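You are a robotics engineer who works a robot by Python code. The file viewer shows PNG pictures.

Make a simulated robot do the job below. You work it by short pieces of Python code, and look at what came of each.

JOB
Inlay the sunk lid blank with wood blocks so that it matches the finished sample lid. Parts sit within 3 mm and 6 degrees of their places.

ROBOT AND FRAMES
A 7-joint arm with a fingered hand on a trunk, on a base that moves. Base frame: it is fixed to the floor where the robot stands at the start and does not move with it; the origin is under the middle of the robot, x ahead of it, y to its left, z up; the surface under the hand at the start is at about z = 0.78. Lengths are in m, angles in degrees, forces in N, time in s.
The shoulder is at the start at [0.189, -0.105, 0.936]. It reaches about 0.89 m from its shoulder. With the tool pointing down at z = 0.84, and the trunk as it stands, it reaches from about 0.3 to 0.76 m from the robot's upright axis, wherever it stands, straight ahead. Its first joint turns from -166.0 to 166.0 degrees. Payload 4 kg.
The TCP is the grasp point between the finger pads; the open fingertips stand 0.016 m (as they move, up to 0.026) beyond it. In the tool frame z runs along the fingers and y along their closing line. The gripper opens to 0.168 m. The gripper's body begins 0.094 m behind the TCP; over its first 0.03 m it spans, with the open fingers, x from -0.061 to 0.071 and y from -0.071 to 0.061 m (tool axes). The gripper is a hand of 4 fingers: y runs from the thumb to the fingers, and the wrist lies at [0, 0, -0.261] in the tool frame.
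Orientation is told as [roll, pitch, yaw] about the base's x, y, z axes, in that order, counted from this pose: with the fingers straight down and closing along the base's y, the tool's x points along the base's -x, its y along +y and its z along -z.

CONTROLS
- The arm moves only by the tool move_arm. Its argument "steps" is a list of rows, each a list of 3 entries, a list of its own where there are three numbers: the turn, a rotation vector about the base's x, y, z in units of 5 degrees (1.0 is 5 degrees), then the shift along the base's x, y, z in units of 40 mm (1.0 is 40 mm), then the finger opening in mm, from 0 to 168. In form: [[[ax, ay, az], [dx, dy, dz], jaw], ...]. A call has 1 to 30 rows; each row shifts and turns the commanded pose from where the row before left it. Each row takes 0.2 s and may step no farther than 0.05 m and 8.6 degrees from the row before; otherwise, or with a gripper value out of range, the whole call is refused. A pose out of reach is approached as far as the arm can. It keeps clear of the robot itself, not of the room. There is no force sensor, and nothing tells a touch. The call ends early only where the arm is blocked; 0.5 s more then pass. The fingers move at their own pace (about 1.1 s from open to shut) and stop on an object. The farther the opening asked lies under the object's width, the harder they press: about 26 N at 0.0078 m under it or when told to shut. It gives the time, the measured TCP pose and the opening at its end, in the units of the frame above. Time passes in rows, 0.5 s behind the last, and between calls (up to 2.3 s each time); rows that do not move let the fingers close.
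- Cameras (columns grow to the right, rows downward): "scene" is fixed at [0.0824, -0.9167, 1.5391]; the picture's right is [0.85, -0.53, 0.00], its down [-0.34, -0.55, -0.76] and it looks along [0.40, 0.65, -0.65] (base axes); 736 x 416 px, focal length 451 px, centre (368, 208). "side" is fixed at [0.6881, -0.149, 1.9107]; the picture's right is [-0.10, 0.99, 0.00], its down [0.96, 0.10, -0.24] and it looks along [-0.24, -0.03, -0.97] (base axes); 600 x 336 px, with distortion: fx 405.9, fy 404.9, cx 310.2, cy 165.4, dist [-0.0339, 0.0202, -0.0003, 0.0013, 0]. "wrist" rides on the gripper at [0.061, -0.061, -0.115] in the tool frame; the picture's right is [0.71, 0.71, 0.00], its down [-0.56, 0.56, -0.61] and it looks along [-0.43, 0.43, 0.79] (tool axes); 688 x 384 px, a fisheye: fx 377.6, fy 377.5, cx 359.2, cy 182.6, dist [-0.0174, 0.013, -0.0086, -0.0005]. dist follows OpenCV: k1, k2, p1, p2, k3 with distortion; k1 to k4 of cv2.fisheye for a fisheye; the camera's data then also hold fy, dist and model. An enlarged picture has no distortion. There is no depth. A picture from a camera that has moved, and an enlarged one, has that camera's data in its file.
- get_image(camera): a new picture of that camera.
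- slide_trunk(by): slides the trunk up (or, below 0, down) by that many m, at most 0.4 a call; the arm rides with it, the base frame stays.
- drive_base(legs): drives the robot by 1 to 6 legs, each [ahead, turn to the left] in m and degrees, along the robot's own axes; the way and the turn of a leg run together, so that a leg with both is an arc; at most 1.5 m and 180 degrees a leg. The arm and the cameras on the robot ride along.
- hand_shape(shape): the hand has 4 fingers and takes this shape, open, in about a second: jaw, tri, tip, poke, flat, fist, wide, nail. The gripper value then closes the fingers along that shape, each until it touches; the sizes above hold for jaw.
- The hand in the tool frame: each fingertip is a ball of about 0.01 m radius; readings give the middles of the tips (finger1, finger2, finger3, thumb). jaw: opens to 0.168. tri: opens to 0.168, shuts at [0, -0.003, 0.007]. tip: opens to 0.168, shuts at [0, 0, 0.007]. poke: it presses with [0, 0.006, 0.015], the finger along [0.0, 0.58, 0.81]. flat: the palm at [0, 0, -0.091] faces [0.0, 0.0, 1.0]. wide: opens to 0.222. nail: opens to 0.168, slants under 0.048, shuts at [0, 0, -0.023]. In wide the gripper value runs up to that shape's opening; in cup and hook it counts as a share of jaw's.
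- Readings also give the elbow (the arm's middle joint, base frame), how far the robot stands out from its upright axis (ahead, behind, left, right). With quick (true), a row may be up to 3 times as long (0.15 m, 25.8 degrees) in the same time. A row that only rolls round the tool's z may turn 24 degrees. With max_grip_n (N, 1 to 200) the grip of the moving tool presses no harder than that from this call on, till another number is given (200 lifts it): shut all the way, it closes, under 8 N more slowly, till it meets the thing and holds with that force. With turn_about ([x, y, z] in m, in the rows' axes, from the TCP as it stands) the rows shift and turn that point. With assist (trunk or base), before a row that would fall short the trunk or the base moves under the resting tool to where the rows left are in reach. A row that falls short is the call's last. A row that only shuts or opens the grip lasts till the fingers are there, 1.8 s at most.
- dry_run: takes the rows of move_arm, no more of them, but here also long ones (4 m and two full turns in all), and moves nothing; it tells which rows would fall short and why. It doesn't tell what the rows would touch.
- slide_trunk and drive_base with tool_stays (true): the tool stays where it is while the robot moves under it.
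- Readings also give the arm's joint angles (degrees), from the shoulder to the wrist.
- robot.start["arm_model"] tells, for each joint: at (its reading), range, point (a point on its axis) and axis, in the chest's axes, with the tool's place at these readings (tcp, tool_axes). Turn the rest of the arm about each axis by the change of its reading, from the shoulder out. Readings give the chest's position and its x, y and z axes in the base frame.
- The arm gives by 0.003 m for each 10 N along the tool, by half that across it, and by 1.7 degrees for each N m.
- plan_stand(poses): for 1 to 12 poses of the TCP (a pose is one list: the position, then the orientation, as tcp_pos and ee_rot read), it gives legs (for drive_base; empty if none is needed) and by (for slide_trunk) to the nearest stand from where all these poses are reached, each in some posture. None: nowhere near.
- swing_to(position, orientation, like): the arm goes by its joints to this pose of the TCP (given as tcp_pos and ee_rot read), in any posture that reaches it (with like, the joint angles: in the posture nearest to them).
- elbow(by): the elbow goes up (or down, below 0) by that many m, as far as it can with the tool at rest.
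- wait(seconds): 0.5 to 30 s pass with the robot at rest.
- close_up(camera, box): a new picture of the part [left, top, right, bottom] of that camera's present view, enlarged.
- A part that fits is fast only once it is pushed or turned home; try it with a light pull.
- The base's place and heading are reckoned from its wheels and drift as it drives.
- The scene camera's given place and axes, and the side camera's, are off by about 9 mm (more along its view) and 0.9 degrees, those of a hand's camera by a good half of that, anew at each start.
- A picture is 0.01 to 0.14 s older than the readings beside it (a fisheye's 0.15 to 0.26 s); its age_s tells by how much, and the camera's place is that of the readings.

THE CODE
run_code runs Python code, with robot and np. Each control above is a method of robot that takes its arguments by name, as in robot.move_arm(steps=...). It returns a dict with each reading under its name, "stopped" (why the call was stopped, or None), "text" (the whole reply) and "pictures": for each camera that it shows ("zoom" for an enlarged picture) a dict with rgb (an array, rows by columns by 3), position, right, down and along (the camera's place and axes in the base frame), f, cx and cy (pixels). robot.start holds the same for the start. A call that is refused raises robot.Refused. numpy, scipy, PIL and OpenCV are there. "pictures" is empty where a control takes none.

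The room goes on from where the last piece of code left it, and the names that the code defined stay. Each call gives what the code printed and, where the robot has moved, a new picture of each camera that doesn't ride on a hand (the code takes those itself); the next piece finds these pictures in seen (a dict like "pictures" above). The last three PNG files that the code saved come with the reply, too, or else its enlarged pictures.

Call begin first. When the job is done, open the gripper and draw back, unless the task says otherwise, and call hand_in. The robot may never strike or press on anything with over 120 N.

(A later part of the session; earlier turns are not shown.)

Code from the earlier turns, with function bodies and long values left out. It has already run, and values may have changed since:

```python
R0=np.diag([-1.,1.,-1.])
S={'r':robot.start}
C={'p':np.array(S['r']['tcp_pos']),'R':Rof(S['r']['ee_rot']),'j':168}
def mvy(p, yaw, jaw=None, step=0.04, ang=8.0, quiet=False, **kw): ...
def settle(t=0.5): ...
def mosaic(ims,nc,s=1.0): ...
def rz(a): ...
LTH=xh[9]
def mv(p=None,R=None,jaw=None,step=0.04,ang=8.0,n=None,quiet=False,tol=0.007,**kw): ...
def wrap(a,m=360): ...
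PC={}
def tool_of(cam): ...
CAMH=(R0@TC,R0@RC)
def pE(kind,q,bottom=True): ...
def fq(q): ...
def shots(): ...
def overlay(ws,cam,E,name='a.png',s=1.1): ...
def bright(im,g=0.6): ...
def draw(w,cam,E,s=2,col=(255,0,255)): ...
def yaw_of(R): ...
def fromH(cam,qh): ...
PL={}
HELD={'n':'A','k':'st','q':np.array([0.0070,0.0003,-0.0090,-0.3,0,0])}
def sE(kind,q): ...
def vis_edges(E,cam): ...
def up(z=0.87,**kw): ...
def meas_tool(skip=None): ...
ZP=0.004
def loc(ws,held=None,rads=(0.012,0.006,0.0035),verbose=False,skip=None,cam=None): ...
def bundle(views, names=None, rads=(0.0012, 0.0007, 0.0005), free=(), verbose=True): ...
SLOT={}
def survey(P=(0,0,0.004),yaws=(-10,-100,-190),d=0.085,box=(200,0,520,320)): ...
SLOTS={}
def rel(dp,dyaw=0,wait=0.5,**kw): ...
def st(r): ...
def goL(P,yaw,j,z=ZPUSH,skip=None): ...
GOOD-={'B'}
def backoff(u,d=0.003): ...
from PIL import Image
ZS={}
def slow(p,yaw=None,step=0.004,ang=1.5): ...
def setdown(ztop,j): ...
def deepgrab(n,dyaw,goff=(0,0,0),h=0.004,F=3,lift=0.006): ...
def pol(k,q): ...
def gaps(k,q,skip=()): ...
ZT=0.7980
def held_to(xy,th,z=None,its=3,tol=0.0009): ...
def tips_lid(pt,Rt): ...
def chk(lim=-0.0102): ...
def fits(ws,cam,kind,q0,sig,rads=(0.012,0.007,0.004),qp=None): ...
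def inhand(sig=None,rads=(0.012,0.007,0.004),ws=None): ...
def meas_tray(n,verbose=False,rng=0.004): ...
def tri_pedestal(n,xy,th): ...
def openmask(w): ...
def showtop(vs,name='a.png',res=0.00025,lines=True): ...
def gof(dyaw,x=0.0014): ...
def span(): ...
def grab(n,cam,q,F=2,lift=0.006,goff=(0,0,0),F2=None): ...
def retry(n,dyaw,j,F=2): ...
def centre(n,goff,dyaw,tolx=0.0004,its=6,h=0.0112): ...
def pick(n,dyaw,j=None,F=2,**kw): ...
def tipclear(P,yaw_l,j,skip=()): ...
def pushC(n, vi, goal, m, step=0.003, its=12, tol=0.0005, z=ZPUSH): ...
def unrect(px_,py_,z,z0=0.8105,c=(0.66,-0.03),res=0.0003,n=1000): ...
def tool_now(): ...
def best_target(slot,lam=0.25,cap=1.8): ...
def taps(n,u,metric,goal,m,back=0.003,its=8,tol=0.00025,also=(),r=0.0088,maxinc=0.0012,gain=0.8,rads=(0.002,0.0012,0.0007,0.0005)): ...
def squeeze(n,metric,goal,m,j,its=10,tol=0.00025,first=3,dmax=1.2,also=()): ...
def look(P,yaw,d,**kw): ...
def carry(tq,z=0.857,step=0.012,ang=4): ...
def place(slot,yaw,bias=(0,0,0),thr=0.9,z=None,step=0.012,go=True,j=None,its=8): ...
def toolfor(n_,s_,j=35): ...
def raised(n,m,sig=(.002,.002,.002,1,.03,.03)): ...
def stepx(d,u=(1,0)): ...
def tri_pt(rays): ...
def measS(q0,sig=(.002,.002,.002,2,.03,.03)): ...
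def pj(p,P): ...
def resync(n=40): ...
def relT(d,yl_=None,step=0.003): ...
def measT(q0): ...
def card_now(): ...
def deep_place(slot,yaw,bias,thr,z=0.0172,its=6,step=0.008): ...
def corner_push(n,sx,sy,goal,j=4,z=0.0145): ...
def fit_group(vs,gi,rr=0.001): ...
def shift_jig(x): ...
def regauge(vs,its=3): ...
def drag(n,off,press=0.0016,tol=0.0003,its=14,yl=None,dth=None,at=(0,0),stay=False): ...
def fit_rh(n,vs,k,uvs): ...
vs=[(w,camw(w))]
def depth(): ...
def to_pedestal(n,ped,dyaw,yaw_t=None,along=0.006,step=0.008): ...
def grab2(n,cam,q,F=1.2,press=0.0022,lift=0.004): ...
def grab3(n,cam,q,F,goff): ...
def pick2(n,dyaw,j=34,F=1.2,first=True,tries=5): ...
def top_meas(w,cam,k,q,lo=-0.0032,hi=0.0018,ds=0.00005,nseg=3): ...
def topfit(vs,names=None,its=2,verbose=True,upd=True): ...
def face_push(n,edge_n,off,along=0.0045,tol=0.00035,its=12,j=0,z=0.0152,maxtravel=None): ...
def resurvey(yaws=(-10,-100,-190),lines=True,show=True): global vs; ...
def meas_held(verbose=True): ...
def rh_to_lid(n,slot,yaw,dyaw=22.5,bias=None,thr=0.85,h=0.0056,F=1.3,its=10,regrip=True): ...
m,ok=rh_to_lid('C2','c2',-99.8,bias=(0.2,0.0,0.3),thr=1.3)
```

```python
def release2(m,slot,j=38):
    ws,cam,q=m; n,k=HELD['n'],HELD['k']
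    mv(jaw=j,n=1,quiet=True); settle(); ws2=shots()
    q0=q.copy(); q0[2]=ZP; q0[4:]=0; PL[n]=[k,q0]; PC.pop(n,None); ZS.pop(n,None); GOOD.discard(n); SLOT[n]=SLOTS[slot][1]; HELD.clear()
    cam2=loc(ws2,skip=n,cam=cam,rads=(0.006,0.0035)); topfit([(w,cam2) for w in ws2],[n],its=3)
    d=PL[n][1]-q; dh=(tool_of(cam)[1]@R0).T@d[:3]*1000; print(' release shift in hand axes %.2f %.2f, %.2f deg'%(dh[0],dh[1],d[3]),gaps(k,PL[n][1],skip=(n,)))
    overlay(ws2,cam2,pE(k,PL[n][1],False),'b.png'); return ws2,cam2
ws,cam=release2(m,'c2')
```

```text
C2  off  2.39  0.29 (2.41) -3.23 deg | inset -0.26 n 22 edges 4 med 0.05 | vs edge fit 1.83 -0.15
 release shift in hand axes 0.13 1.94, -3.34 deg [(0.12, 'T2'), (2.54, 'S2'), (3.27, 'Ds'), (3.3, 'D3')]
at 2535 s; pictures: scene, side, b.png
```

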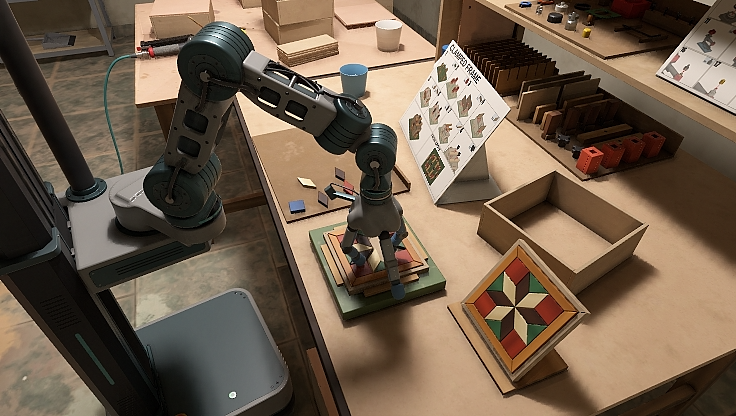

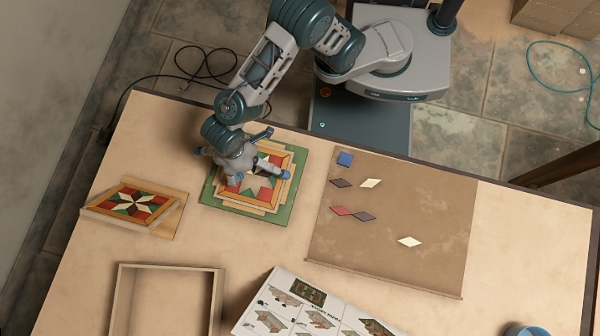

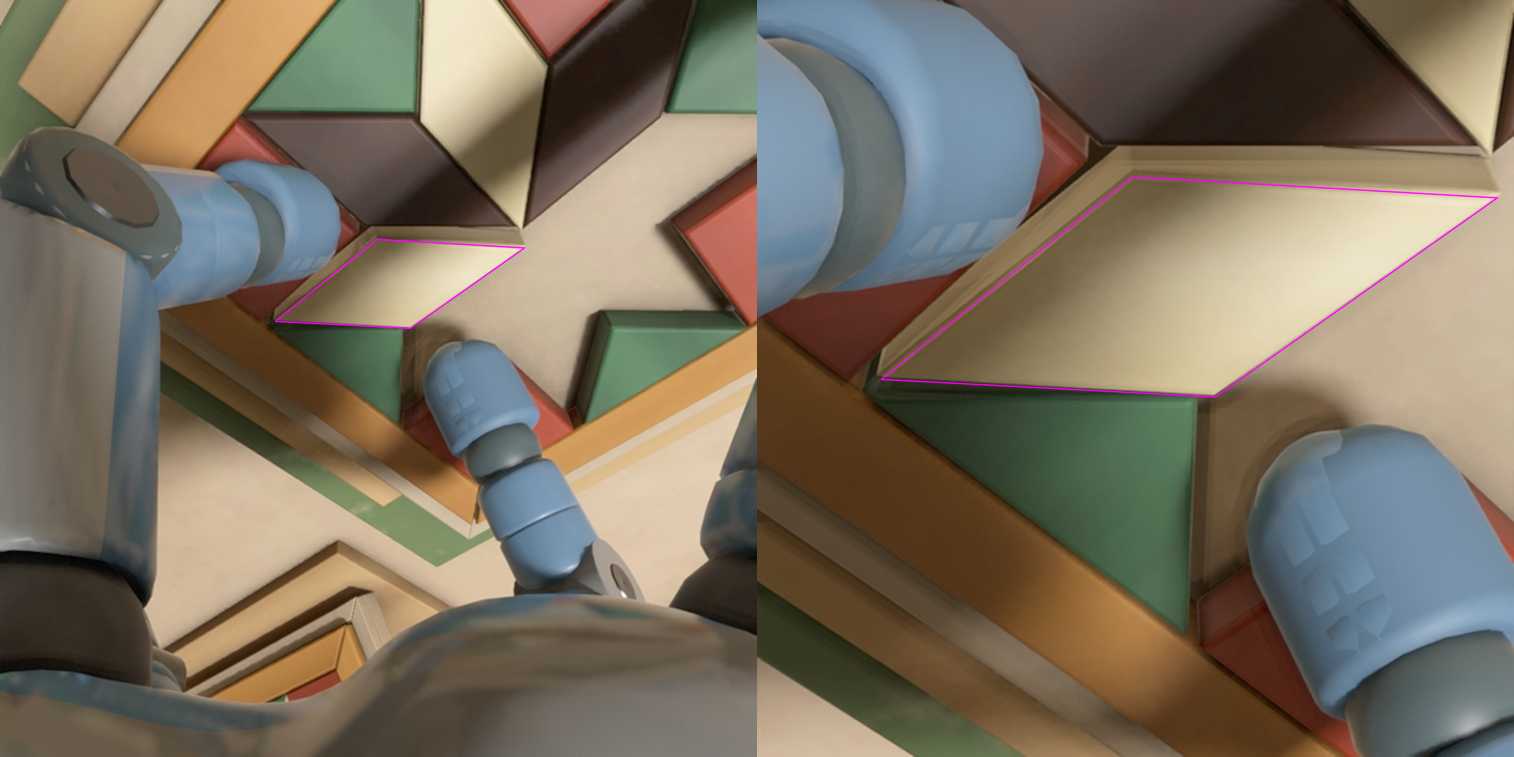

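```python
def face_push(n,edge_n,off,along=0.006,tol=0.0005,its=12,j=0,z=0.0152,dyl=0):
    k,q=PL[n]; P=pol(k,q); en=np.array(edge_n,float); en/=np.linalg.norm(en); best=None
    for i in range(len(P)):
        A,B=P[i],P[(i+1)%len(P)]; d=(B-A)/np.linalg.norm(B-A); nr=np.array([d[1],-d[0]]); nr*=np.sign(nr@(A-q[:2]))
        if best is None or nr@en>best[0]: best=(nr@en,A,B,d,nr)
    _,A,B,d,nr=best; foot_=A+d*((q[:2]-A)@d); dm=np.sign(((A+B)/2-foot_)@d)*d; nr=en; d=np.array([-nr[1],nr[0]])
    yl=np.degrees(np.arctan2(nr[1],nr[0]))+dyl; c=[yl+360*i for i in(-1,0,1) if -262<yl+360*i<52]; sg=1
    if not c: c=[yl+180+360*i for i in(-2,-1,0) if -262<yl+180+360*i<52]; sg=-1
    yl=c[0]; P0=foot_+dm*along+nr*(0.0085+0.0022+sg*0.0014); goal=SLOT[n][:2]+np.array(off)/1000
    print('yaw',round(yl,1),tipclear(P0,yl,max(j,-3)))
    rel([0,0,0.006],step=0.003,wait=0); mv(n=1,quiet=True,max_grip_n=3); m=goL(P0,LTH+yl,j,z=z,skip=n); ws,cam,pt,Rt=m; GOOD.discard(n); p_start=pt.copy()
    topfit([(w,cam) for w in ws],[n]); need=(PL[n][1][:2]-goal)@nr; moved=False; q_start=PL[n][1].copy()
    for i in range(its):
        e=goal-PL[n][1][:2]; rem=-e@nr
        if rem<tol or -(pt-p_start)[:2]@nr>need+0.0045: break
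        lat=np.clip(e@d,-0.5*rem,0.5*rem)/rem if moved else 0; stp=0.0015 if i==0 else np.clip(0.5*rem,0.0004,0.0008); p0=pt.copy()
        rel(rz(LTH)@np.r_[(-nr+lat*d)*stp,0.5*(z-pt[2])],step=0.001); ws,cam,pt,Rt=meas_tool()
        if moved: PL[n][1][:2]+=0.7*max(-(pt-p0)[:2]@nr,0)*-nr
        print((pt*1000).round(1),end=' '); topfit([(w,cam) for w in ws],[n],its=3); moved=moved or (q_start-PL[n][1])[:2]@nr>0.0004
    overlay(ws,cam,pE(k,PL[n][1],False)); backoff(-nr,d=0.002); GOOD.add(n); print(gaps(k,PL[n][1],skip=(n,)))
face_push('C2',(1,0),(-1.0,-0.3),dyl=1.5)
```

```text
yaw 1.5 [(9.9, 'C2'), (11.5, 'C2'), (12.2, 'T2'), (15.5, 'S4')]
at [ 13.98 -26.82  15.84] {'n': 741, 'med': 0.46, 'inl': 0.69, 'dx': array([-0.42,  0.15, -0.09,  0.21, -1.2 ,  2.03])}
C2  off  1.58  0.60 (1.69) -2.61 deg | inset -0.23 n 11 edges 3 med 0.16 | vs edge fit -0.81 0.31
[ 12.  -27.3  15.5] C2  off  0.70  0.41 (0.81) -2.51 deg | inset -0.34 n 10 edges 3 med 0.16 | vs edge fit -0.88 -0.19
[ 11.7 -27.   15.6] C2  off  1.03  1.25 (1.62) -2.86 deg | inset -0.35 n 10 edges 3 med 0.08 | vs edge fit 0.51 0.84
[ 10.8 -26.8  15.5] C2  off  0.28  1.16 (1.20) -2.20 deg | inset -0.35 n 10 edges 3 med 0.06 | vs edge fit -0.12 -0.09
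[  9.6 -27.6  15.4] C2  off -0.74  1.10 (1.32) -1.28 deg | inset -0.35 n 10 edges 3 med 0.05 | vs edge fit -0.18 -0.07
[(0.46, 'S2'), (0.66, 'D3'), (0.96, 'C4'), (1.57, 'D4'), (2.96, 'T2'), (3.59, 'Ds')]
at 2575 s; pictures: scene, side, a.png
```

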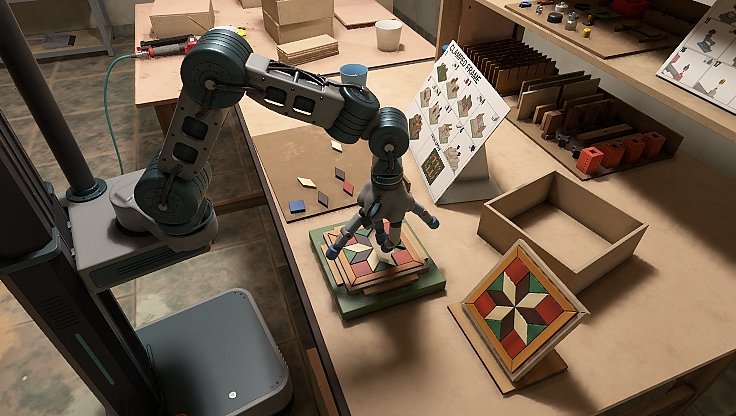

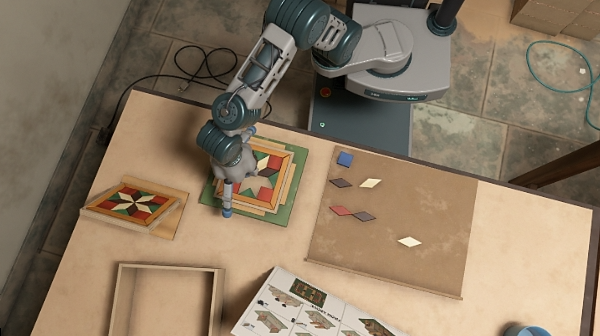

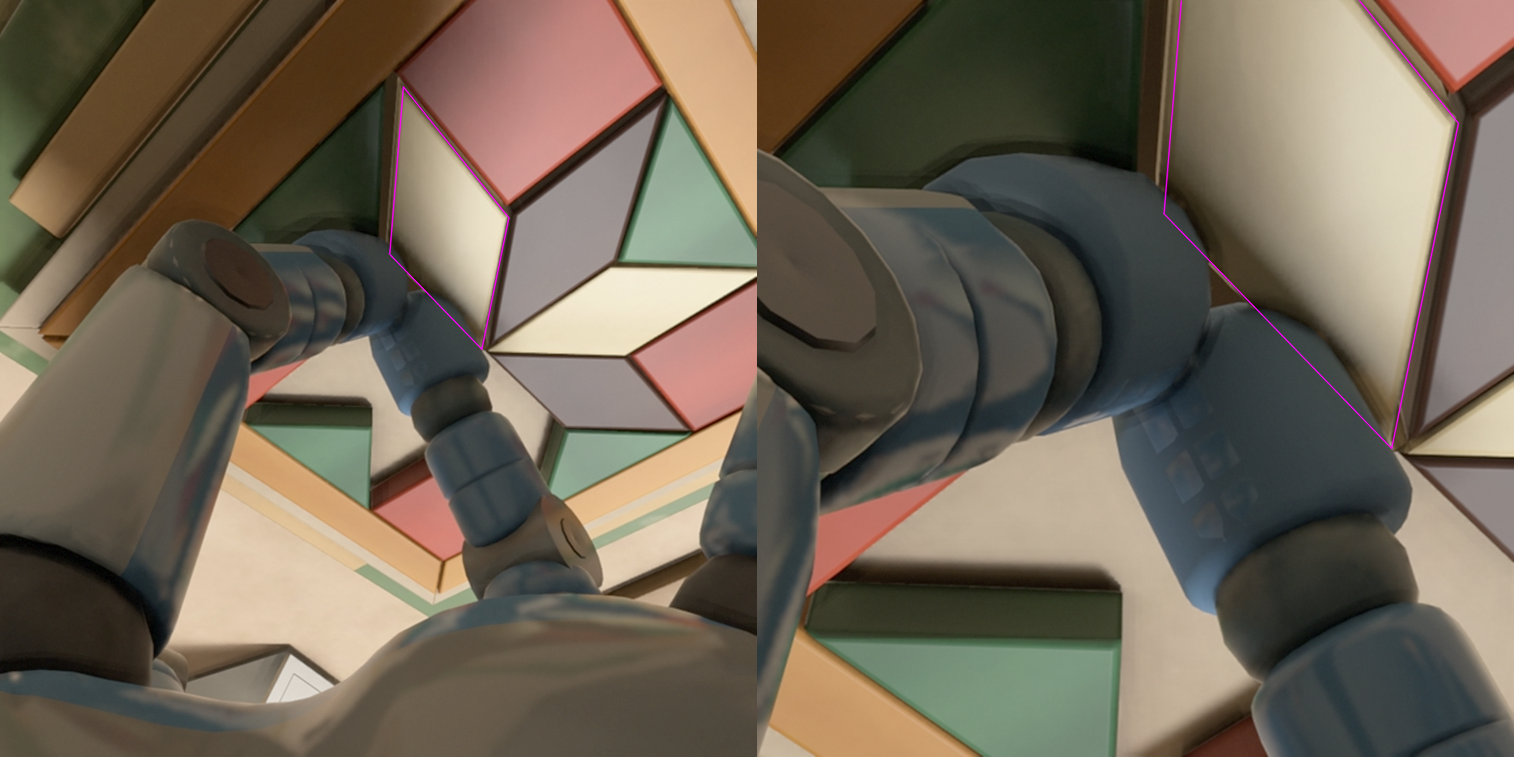

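```python
import inspect
vs=resurvey()
```

```text
A   top -0.17 -0.89 (0.91) -0.14 | edge -0.12 -0.77 (0.78) -0.14
B   top  0.42  0.49 (0.65) -0.09 | edge  0.26  0.32 (0.41) -0.10
S1  top -0.35  0.07 (0.36) -0.20 | edge -0.31 -0.01 (0.31) -0.21
T1  top -1.03  0.67 (1.23) -0.09 | edge -0.96  0.51 (1.09) -0.10
D4  top -0.65  0.45 (0.79)  0.15 | edge -0.47 -0.10 (0.48)  0.17
Ds  top  0.24 -0.72 (0.76) -0.12 | edge  0.60 -0.49 (0.78) -0.12
T2  top -0.07 -1.37 (1.38)  0.28 | edge -0.16 -1.11 (1.12) -0.03
T3  top -0.66  0.84 (1.07) -0.02 | edge -0.91  0.71 (1.15)  0.10
S2  top -0.88 -0.82 (1.21)  0.06 | edge -1.01 -1.05 (1.46) -0.21
C4  top  0.85 -0.33 (0.91)  0.87 | edge  0.68 -0.18 (0.70)  0.29
Cs  top  0.62  0.09 (0.62) -0.13 | edge  0.46  0.17 (0.49) -0.10
S3  top  0.83  0.74 (1.11) -0.36 | edge  0.54  0.47 (0.72) -0.60
S4  top  1.00 -1.26 (1.61) -0.02 | edge  1.03 -1.28 (1.64) -0.17
T4  top  1.20  0.90 (1.50) -0.17 | edge  1.00  0.91 (1.35) -0.35
D3  top -1.08  0.63 (1.26)  0.82 | edge -1.00  0.59 (1.16)  0.62
C2  top -0.48  0.64 (0.80) -0.85 | edge -0.48  0.73 (0.87) -0.86
at 2586 s; pictures: scene, side, a.png
```

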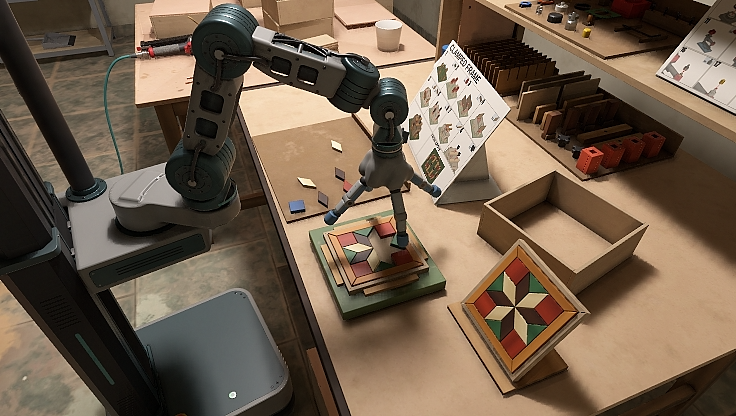

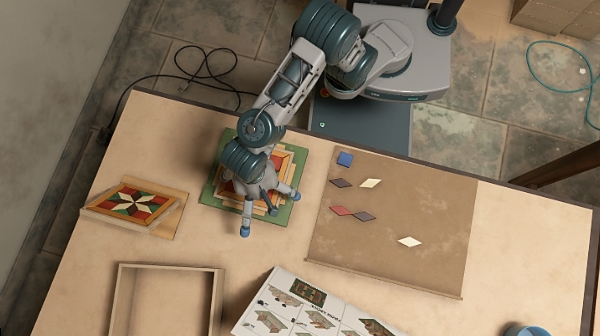

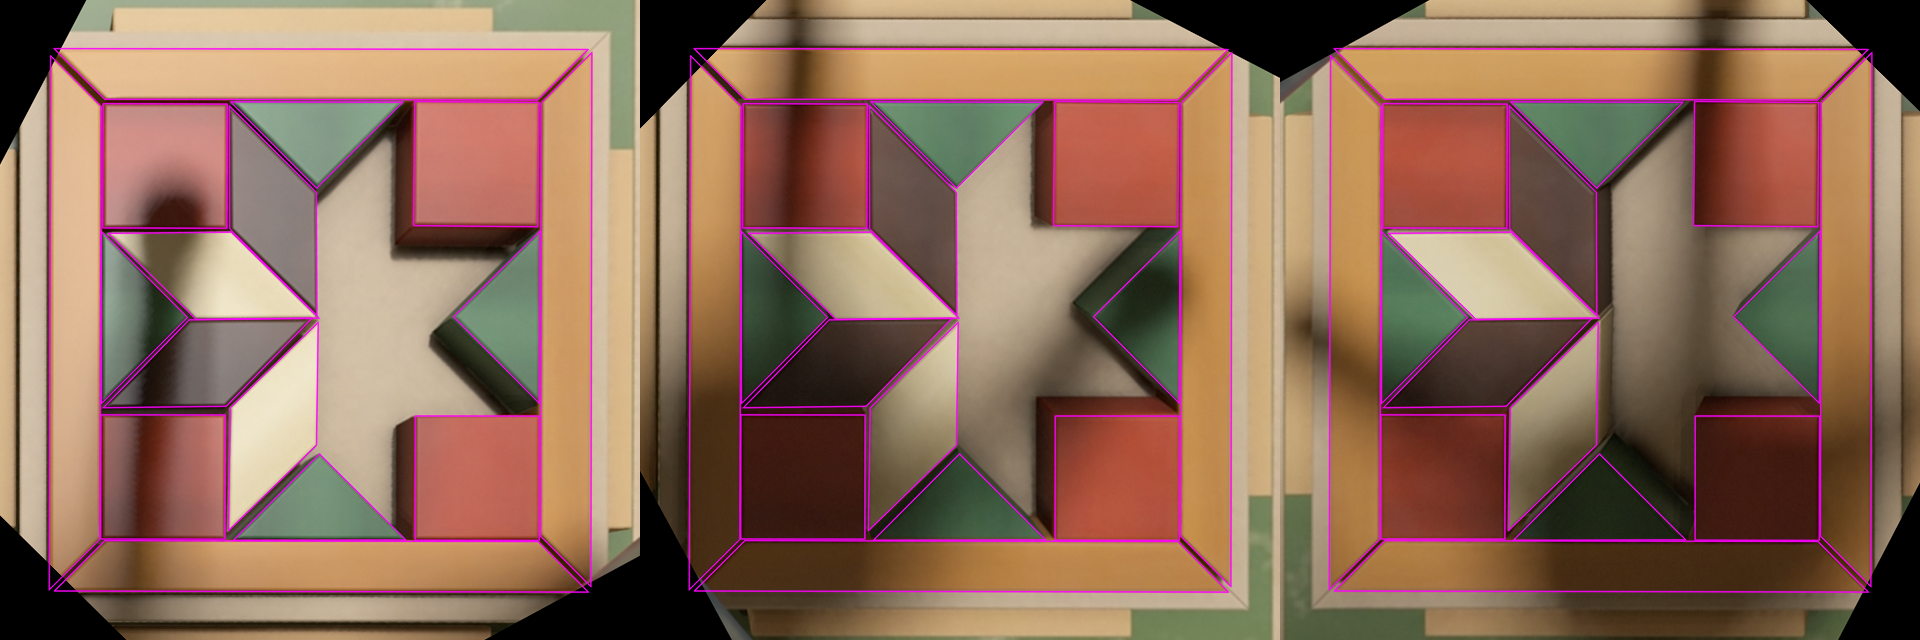

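```python
print(PC)
print(ZS)
print(tool_now())
```

```text
{'blue': ['sq', array([  0.3742426 ,  -0.08595732, -15.74556934])], 'C1': ['rh', array([  0.43737327,  -0.01010359, -67.32995192])], 'C3': ['rh', array([ 0.58918578,  0.10632977, 89.90212973])], 'D1': ['rh', array([ 0.44489199, -0.09348525, 82.75823198])], 'D2': ['rh', array([ 0.5334403 , -0.02160717, 85.992805  ])], 'redr': ['rh', array([ 0.52343127, -0.08732479, 78.28143208])]}
{}
[ 0.4978605  -0.30233393  0.89153353]
at 2586 s; pictures: 5651_zoom.png
```

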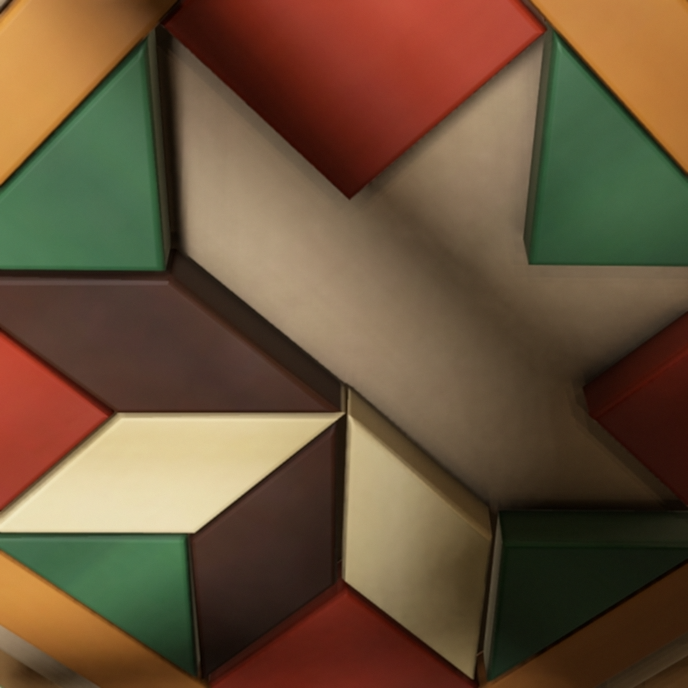

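```python
for s_ in ['c0','d0','d3','c3']: best_target(s_)
```

```text
c0 ('cream',) bias [ 0.06 -0.33  1.18] [(1.38, 'S3'), (1.52, 'C4'), (1.52, 'D4'), (1.71, 'T1'), (1.74, 'C2'), (2.06, 'B'), (3.62, 'D3')]
d0 ('dark',) bias [-0.1   0.41 -0.49] [(1.31, 'S3'), (1.33, 'T4'), (1.35, 'C4'), (1.9, 'C2'), (1.96, 'D4'), (1.97, 'D3'), (2.21, 'Cs')]
d3 ('dark',) bias [ 0.33  0.42 -1.03] [(1.65, 'S4'), (1.73, 'C4'), (1.79, 'C2'), (1.87, 'T2'), (2.4, 'D4'), (2.48, 'Ds'), (3.83, 'D3')]
c3 ('cream',) bias [ 0.18 -0.4   0.54] [(1.77, 'C4'), (1.78, 'C2'), (1.8, 'S4'), (1.81, 'Cs'), (2.16, 'T4'), (2.63, 'D4'), (3.82, 'D3')]
at 2586 s; pictures: none, as the robot has not moved
```

```python
PC['C3'][1][2]-=180
up(0.89)
pick2('C3',-22.5)
ws=shots(); overlay(ws,CAMH,vis_edges(sE('rh',HELD['q']),CAMH))
```

```text
clear [(94.2, 'D2'), (152.5, 'C1'), (157.8, 'redr')] yaw -112.6
resync [ 3.4 -2.2  0. ] [-0.06  0.24  0.45]
Traceback (most recent call last):
  File "code260", line 3, in <module>
    pick2('C3',-22.5)
    ~~~~~^^^^^^^^^^^^
  File "code244", line 11, in pick2
    ws,cam,q=descend(n,g,dyaw,hz=0.0098,verbose=False,**({} if (first and t==0) else dict(hs=(0.0125,),rng0=0.004))); ws,cam,q=centre(n,g,dyaw,h=0.0085,tolx=0.0009,its=4)
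             ~~~~~~~^^^^^^^^^^^^^^^^^^^^^^^^^^^^^^^^^^^^^^^^^^^^^^^^^^^^^^^^^^^^^^^^^^^^^^^^^^^^^^^^^^^^^^^^^^^^^^^^
  File "code125", line 21, in descend
    go(h,0.7); ws,cam,q,pt,Rt,e=one()
                                ~~~^^
  File "code125", line 15, in one
    if info['n']<12 or info['inl']<0.5: overlay(ws,cam,vis_edges(sE(PC[n][0],q),cam)); raise RuntimeError('poor fit')
                                                                                       ^^^^^^^^^^^^^^^^^^^^^^^^^^^^^^
RuntimeError: poor fit
at 2594 s; pictures: scene, side, a.png
```

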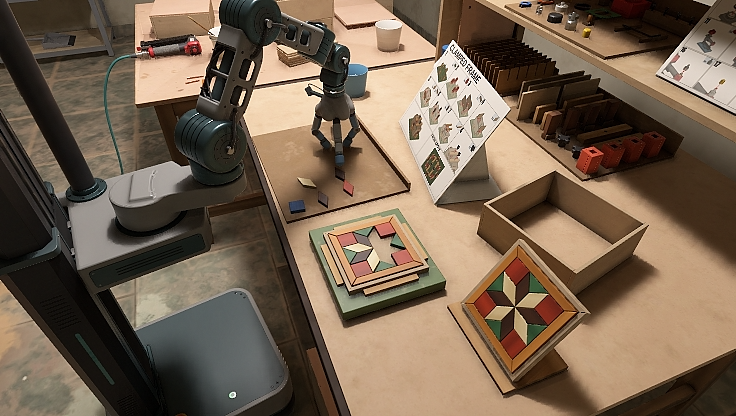

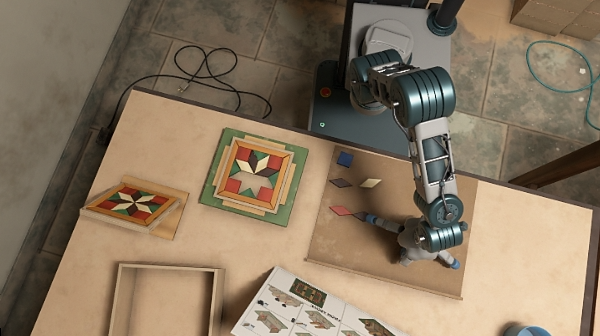

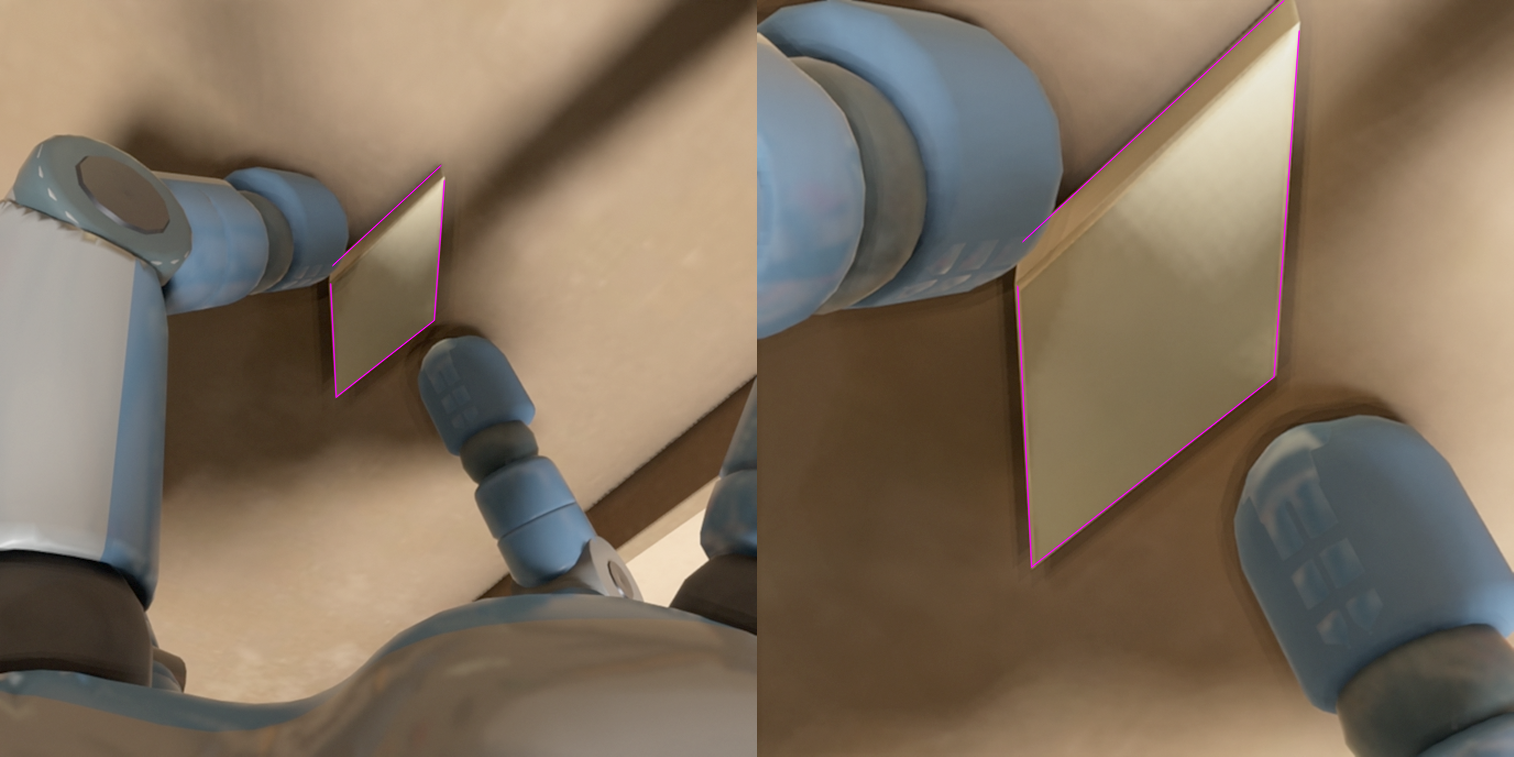

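```python
for i in range(2):
    ws,cam,q,pt,Rt,info=meas_tray('C3',rng=0.0018); PC['C3'][1]=np.array([q[0],q[1],q[3]]); print(fq(q),info,((rz(q[3]).T@(pt-q[:3]))*1000).round(2),yaw_of(Rt)-q[3])
overlay(ws,cam,vis_edges(sE('rh',q),cam))
```

```text
591.14 107.65 798.01 th -90.54 tilt -0.00 0.00 {'n': 186, 'med': 0.87, 'inl': 0.47, 'mag': 11.9} [ 0.39 -0.09 12.93] -22.56330638551482
591.14 107.68 798.01 th -90.51 tilt -0.00 0.00 {'n': 186, 'med': 0.84, 'inl': 0.48, 'mag': 11.7} [ 0.42 -0.09 12.93] -22.59611221441284
at 2594 s; pictures: a.png
```

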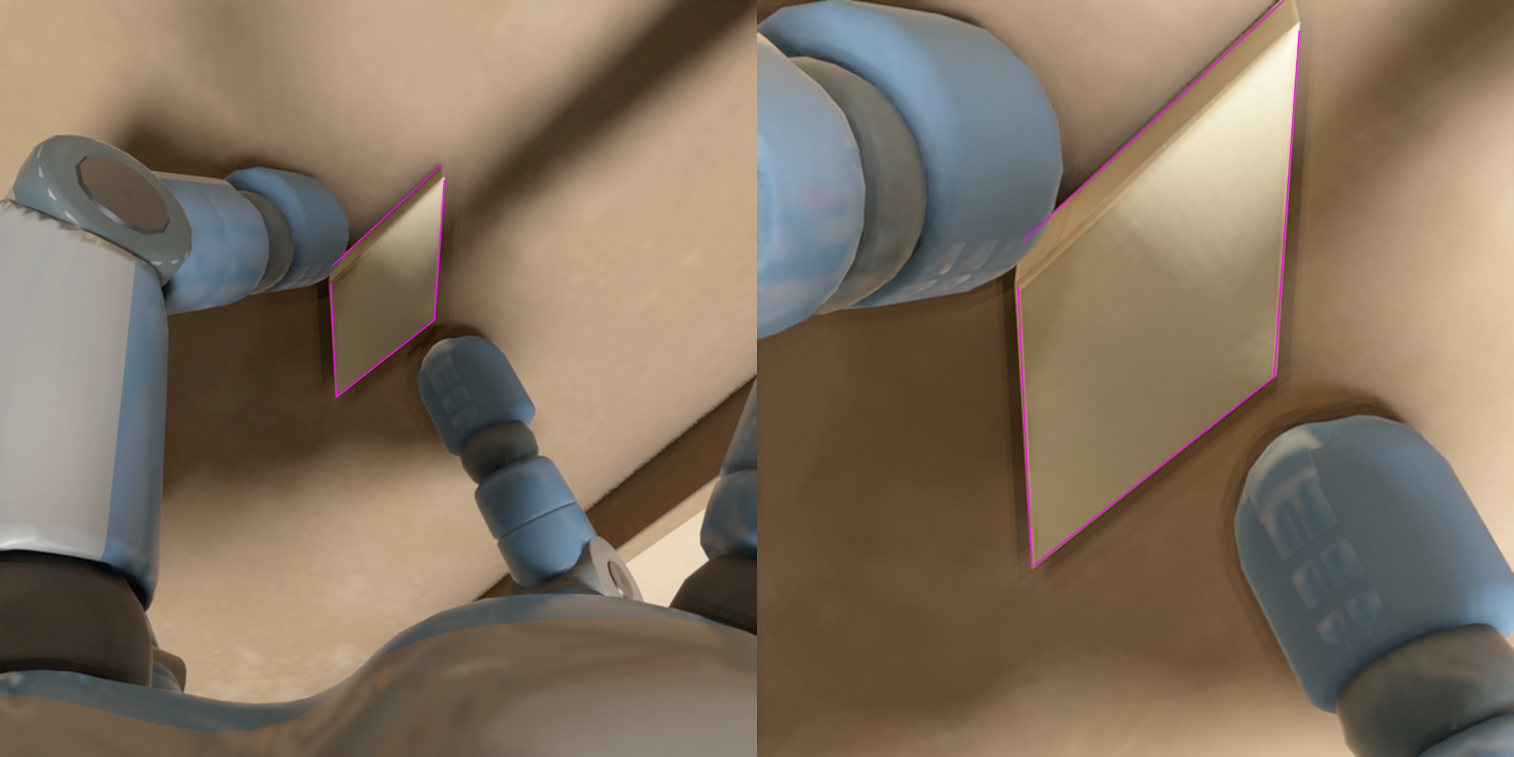

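```python
q2,info=fits(ws,cam,'rh',q,[.003,.003,.01,2,1e-4,1e-4],rads=(0.005,0.004)); print(fq(q2),info)
```

```text
590.61 108.77 799.92 th -90.33 tilt -0.00 0.00 {'n': 183, 'med': 0.24, 'inl': 0.86, 'mag': 12.2}
at 2594 s; pictures: none, as the robot has not moved
```

```python
res=[]
rel([0,0,0.008],step=0.004)
def zfree(n):
    ws,cam,q,pt,Rt,info=meas_tray(n,rng=0.003); q2,i2=fits(ws,cam,'rh',q,[.003,.003,.01,2,1e-4,1e-4],rads=(0.005,0.004)); print('yaw %.1f'%C['yaw'],fq(q),info['med'],'| free',fq(q2),i2,'tool z %.4f'%pt[2]); return ws,cam,q2
res.append(zfree('C3'))
for d in (45,45,-135,45+45):
    rel([0,0,0],d,ang=6); res.append(zfree('C3'))
```

```text
yaw -112.8 590.32 108.20 798.01 th -90.45 tilt -0.00 0.00 0.41 | free 589.94 109.01 799.32 th -90.28 tilt -0.00 0.00 {'n': 174, 'med': 0.19, 'inl': 0.9, 'mag': 11.0} tool z 0.8179
yaw -67.8 590.72 108.32 798.00 th -89.57 tilt -0.00 0.00 0.32 | free 589.87 108.42 799.34 th -89.84 tilt 0.00 0.00 {'n': 152, 'med': 0.21, 'inl': 0.9, 'mag': 10.2} tool z 0.8178
yaw -22.8 589.14 107.32 798.00 th -89.85 tilt 0.00 0.00 0.37 | free 588.75 107.14 798.72 th -89.83 tilt 0.00 0.00 {'n': 127, 'med': 0.26, 'inl': 0.8, 'mag': 5.1} tool z 0.8173
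yaw -157.8 591.37 106.73 798.00 th -89.73 tilt -0.00 -0.00 0.43 | free 591.51 107.33 798.89 th -89.56 tilt -0.00 -0.00 {'n': 124, 'med': 0.32, 'inl': 0.78, 'mag': 8.0} tool z 0.8177
yaw -67.8 590.58 108.26 798.00 th -89.92 tilt -0.00 -0.00 0.2 | free 589.33 108.66 799.93 th -89.93 tilt -0.00 -0.00 {'n': 150, 'med': 0.18, 'inl': 0.86, 'mag': 10.0} tool z 0.8186
at 2610 s; pictures: scene, side, 5692_zoom.png, 5696_zoom.png, 5697_zoom.png
```

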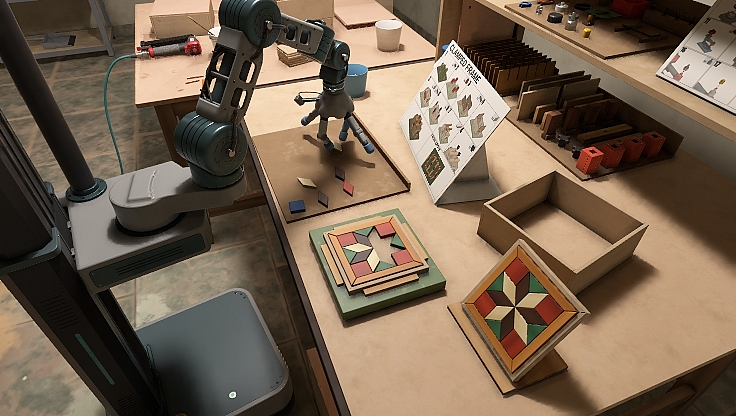

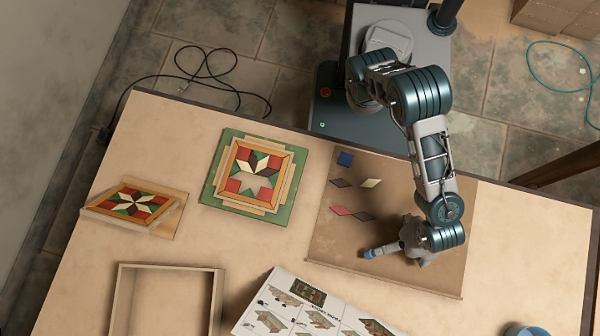

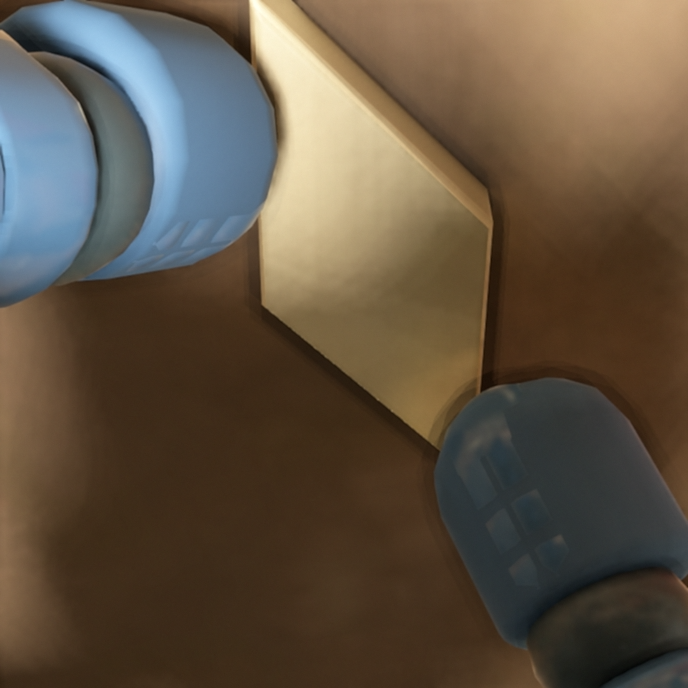

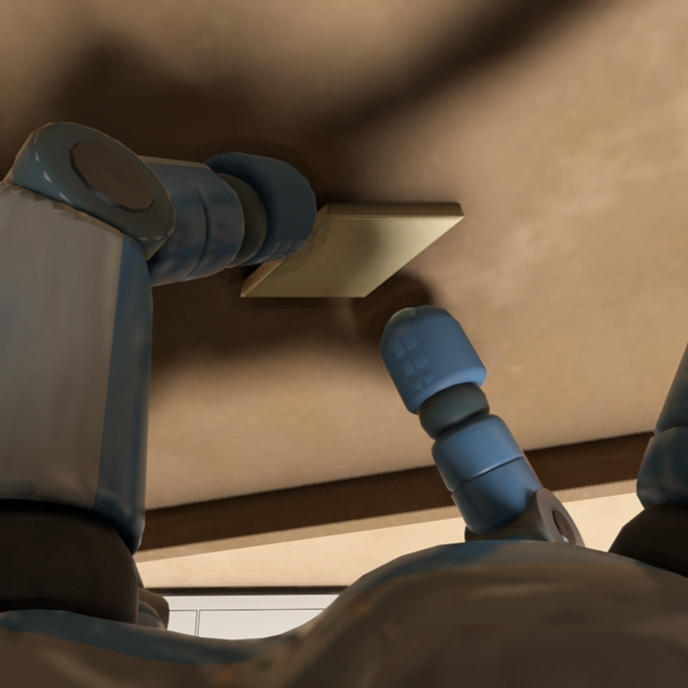

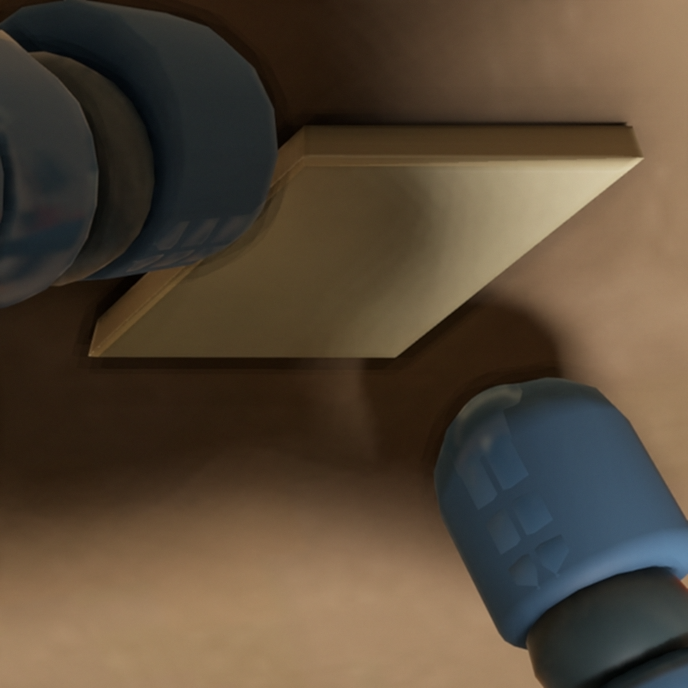

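```python
PC['C3'][1]=np.array([0.5906,0.1083,-89.9])
pick2('C3',22.5,first=False)
ws=shots(); overlay(ws,CAMH,vis_edges(sE('rh',HELD['q']),CAMH))
```

```text
tool in piece [1.16 0.81 8.95] 0.18 z 0.8070 172 0.88
 tool in piece [ 0.17 -1.37 10.7 ] 0.19 z 0.8087 180 0.67
 tool in piece [-0.46 -0.68  9.1 ] -0.12 z 0.8071 178 0.87
 tool in piece [-0.32 -0.27  9.02] -0.07 z 0.8070 167 0.86
 shut t 2617.1 w 22.8 f2 21.1 7.3 th -21.2 6.8 f1 122.1 -10.1 f3 -123.1 -9.8 z 0.8074 -2.19 -0.91 -7.49 th -21.34 tilt -0.10 1.74 0.86
   t 2620.2 w 22.8 f2 21.1 7.3 th -21.2 6.8 f1 122.1 -10.1 f3 -123.1 -9.8 z 0.8082 -1.87 -0.34 -8.31 th -21.90 tilt -0.12 0.92 132 0.92
   t 2621.5 w 22.8 f2 21.1 7.3 th -21.2 6.8 f1 122.1 -10.1 f3 -123.1 -9.8 z 0.8114 -1.98 -0.27 -8.38 th -22.12 tilt -0.16 0.41 132 1.0
   t 2622.5 w 22.8 f2 21.1 7.3 th -21.2 6.8 f1 122.1 -10.1 f3 -123.1 -9.8 z 0.8114 -2.00 -0.23 -8.43 th -22.25 tilt -0.18 0.18 132 1.0
at 2623 s; pictures: scene, side, a.png
```

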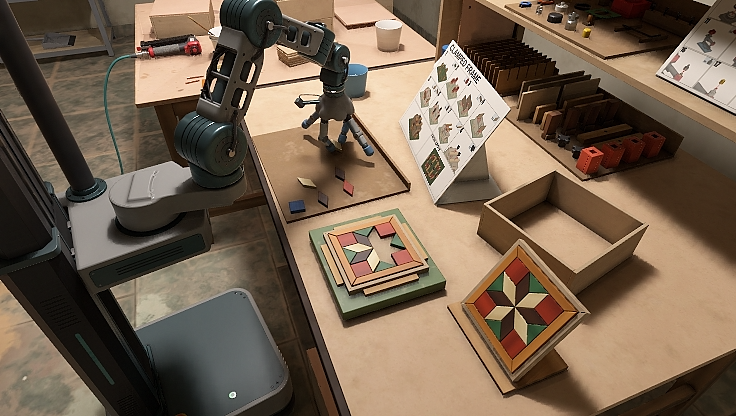

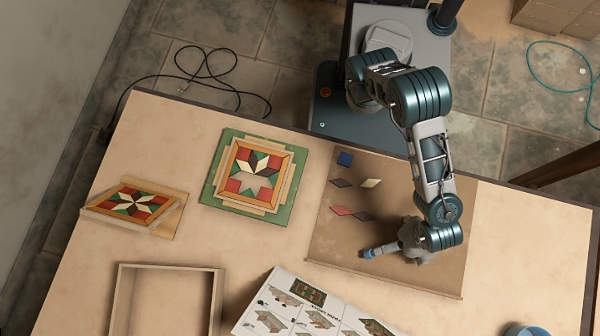

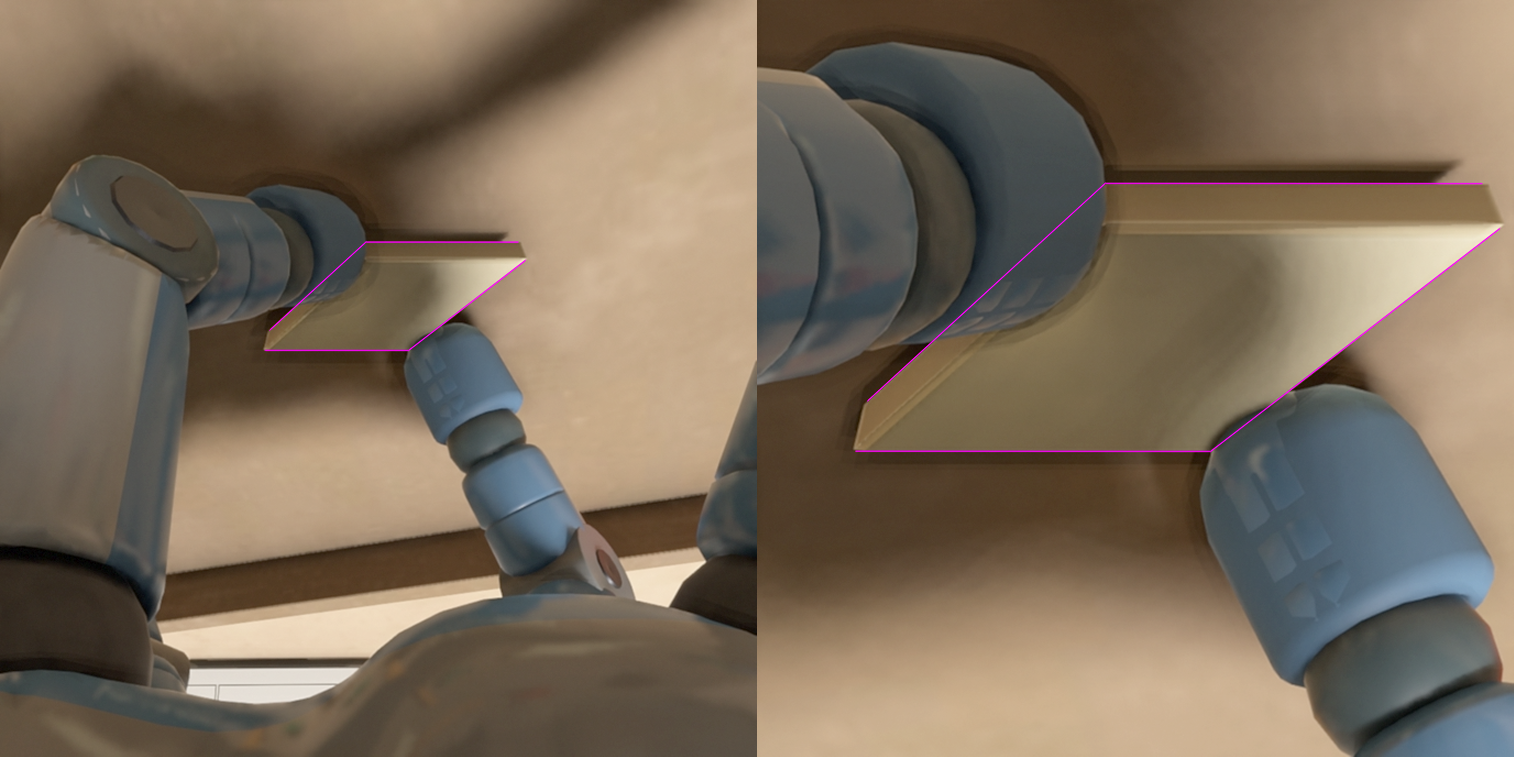

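```python
def to_pedestal(n,ped,dyaw,yaw_t=None,along=0.006,step=0.008,yoff=0):
    pd=PC[ped][1]
    yaw=min([pd[2]+yoff+180*i for i in range(-3,3) if -205<pd[2]+yoff+180*i<115],key=lambda y:abs(y-(C['yaw'] if yaw_t is None else yaw_t)))
    xy=pd[:2]+along*np.array([np.cos(np.radians(pd[2])),np.sin(np.radians(pd[2]))]); qh=HELD['q']
    off=C['p']-tool_now(); off[2]=0
    mvy([C['p'][0],C['p'][1],0.8205],C['yaw'],step=0.002,quiet=True,tol=0.01)
    slow(np.r_[xy-(rz(yaw)@qh[:3])[:2],0.8205]+off,yaw,step=step,ang=3)
    held_to(xy,yaw+qh[3],its=1,tol=0.002); setdown(ZT+0.0093,34)
    ws,cam,q,pt,Rt,info=meas_tray(n); print(fq(q),info); PC[n][1]=np.array([q[0],q[1],q[3]])
    ims=[draw(dict(w,rgb=bright(w['rgb'],0.6)),cam,vis_edges(sE('rh',q),cam),1.1) for w in ws]; Image.fromarray(mosaic(ims,2)).save('a.png')
to_pedestal('C3','D2',22.5,yoff=45)
print(C['yaw'])
```

```text
t 2628.4 w 22.8 f2 21.1 7.3 th -21.2 6.8 f1 122.1 -10.1 f3 -123.1 -9.8 z 0.8193 -2.09 -0.13 -8.67 th -22.68 tilt 0.12 -0.67 130 0.98
  held 534.97 -14.87 811.46 th -72.06 tilt -0.90 -0.46
down 535.04 -14.37 808.97 th -72.47 tilt -1.31 -0.79 t 2629.9 w 22.8 f2 21.1 7.3 th -21.2 6.8 f1 122.1 -10.1 f3 -123.1 -9.8 z 0.8177
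535.86 -14.34 807.31 th -72.08 tilt -0.00 -0.00 {'n': 157, 'med': 0.63, 'inl': 0.55, 'mag': 15.2}
-49.00719499653508
at 2631 s; pictures: scene, side, a.png
```

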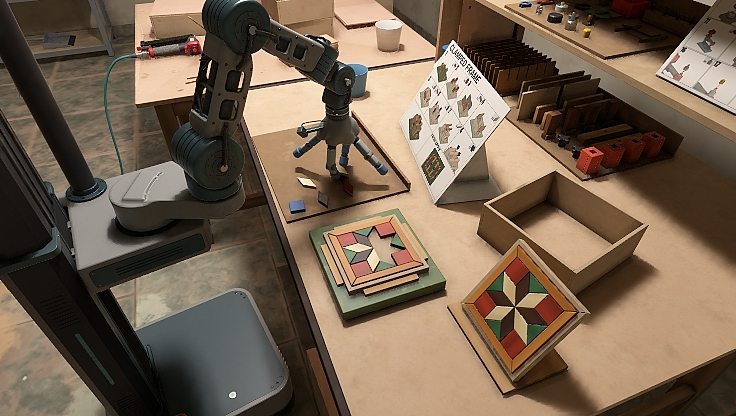

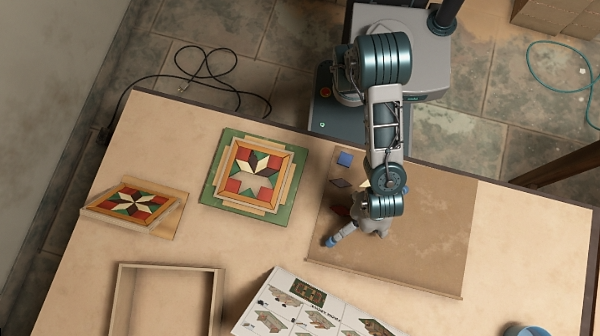

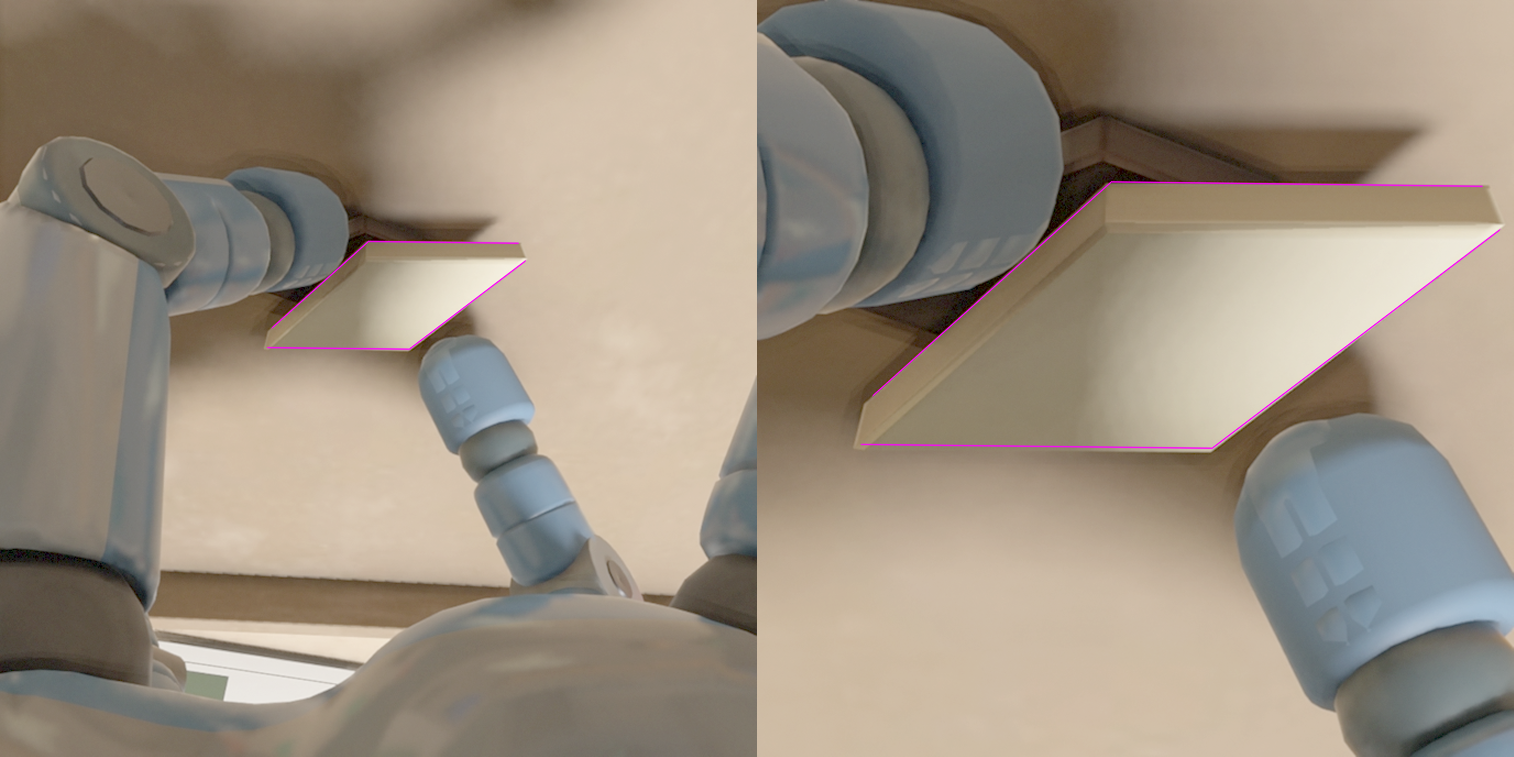

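```python
ZS['C3']=0.8087
zfree('C3')
rel([0,0,0.010],step=0.003); rel([0,0,0],-45.5,ang=5); 
ws,cam,q=zfree('C3'); overlay(ws,cam,vis_edges(sE('rh',q),cam))
pt,Rt=tool_of(cam); print((rz(q[3]).T@(pt-q[:3])*1000).round(2))
```

```text
yaw -49.0 535.22 -14.60 808.71 th -71.75 tilt -0.00 -0.00 0.41 | free 534.90 -14.65 809.30 th -71.67 tilt -0.00 -0.00 {'n': 157, 'med': 0.27, 'inl': 0.98, 'mag': 15.4} tool z 0.8176
yaw -94.5 535.96 -13.78 808.71 th -71.78 tilt -0.00 -0.00 0.36 | free 535.62 -13.46 809.53 th -71.75 tilt -0.00 -0.00 {'n': 173, 'med': 0.23, 'inl': 0.96, 'mag': 14.1} tool z 0.8254
[ 4.    0.7  15.89]
at 2636 s; pictures: scene, side, a.png
```

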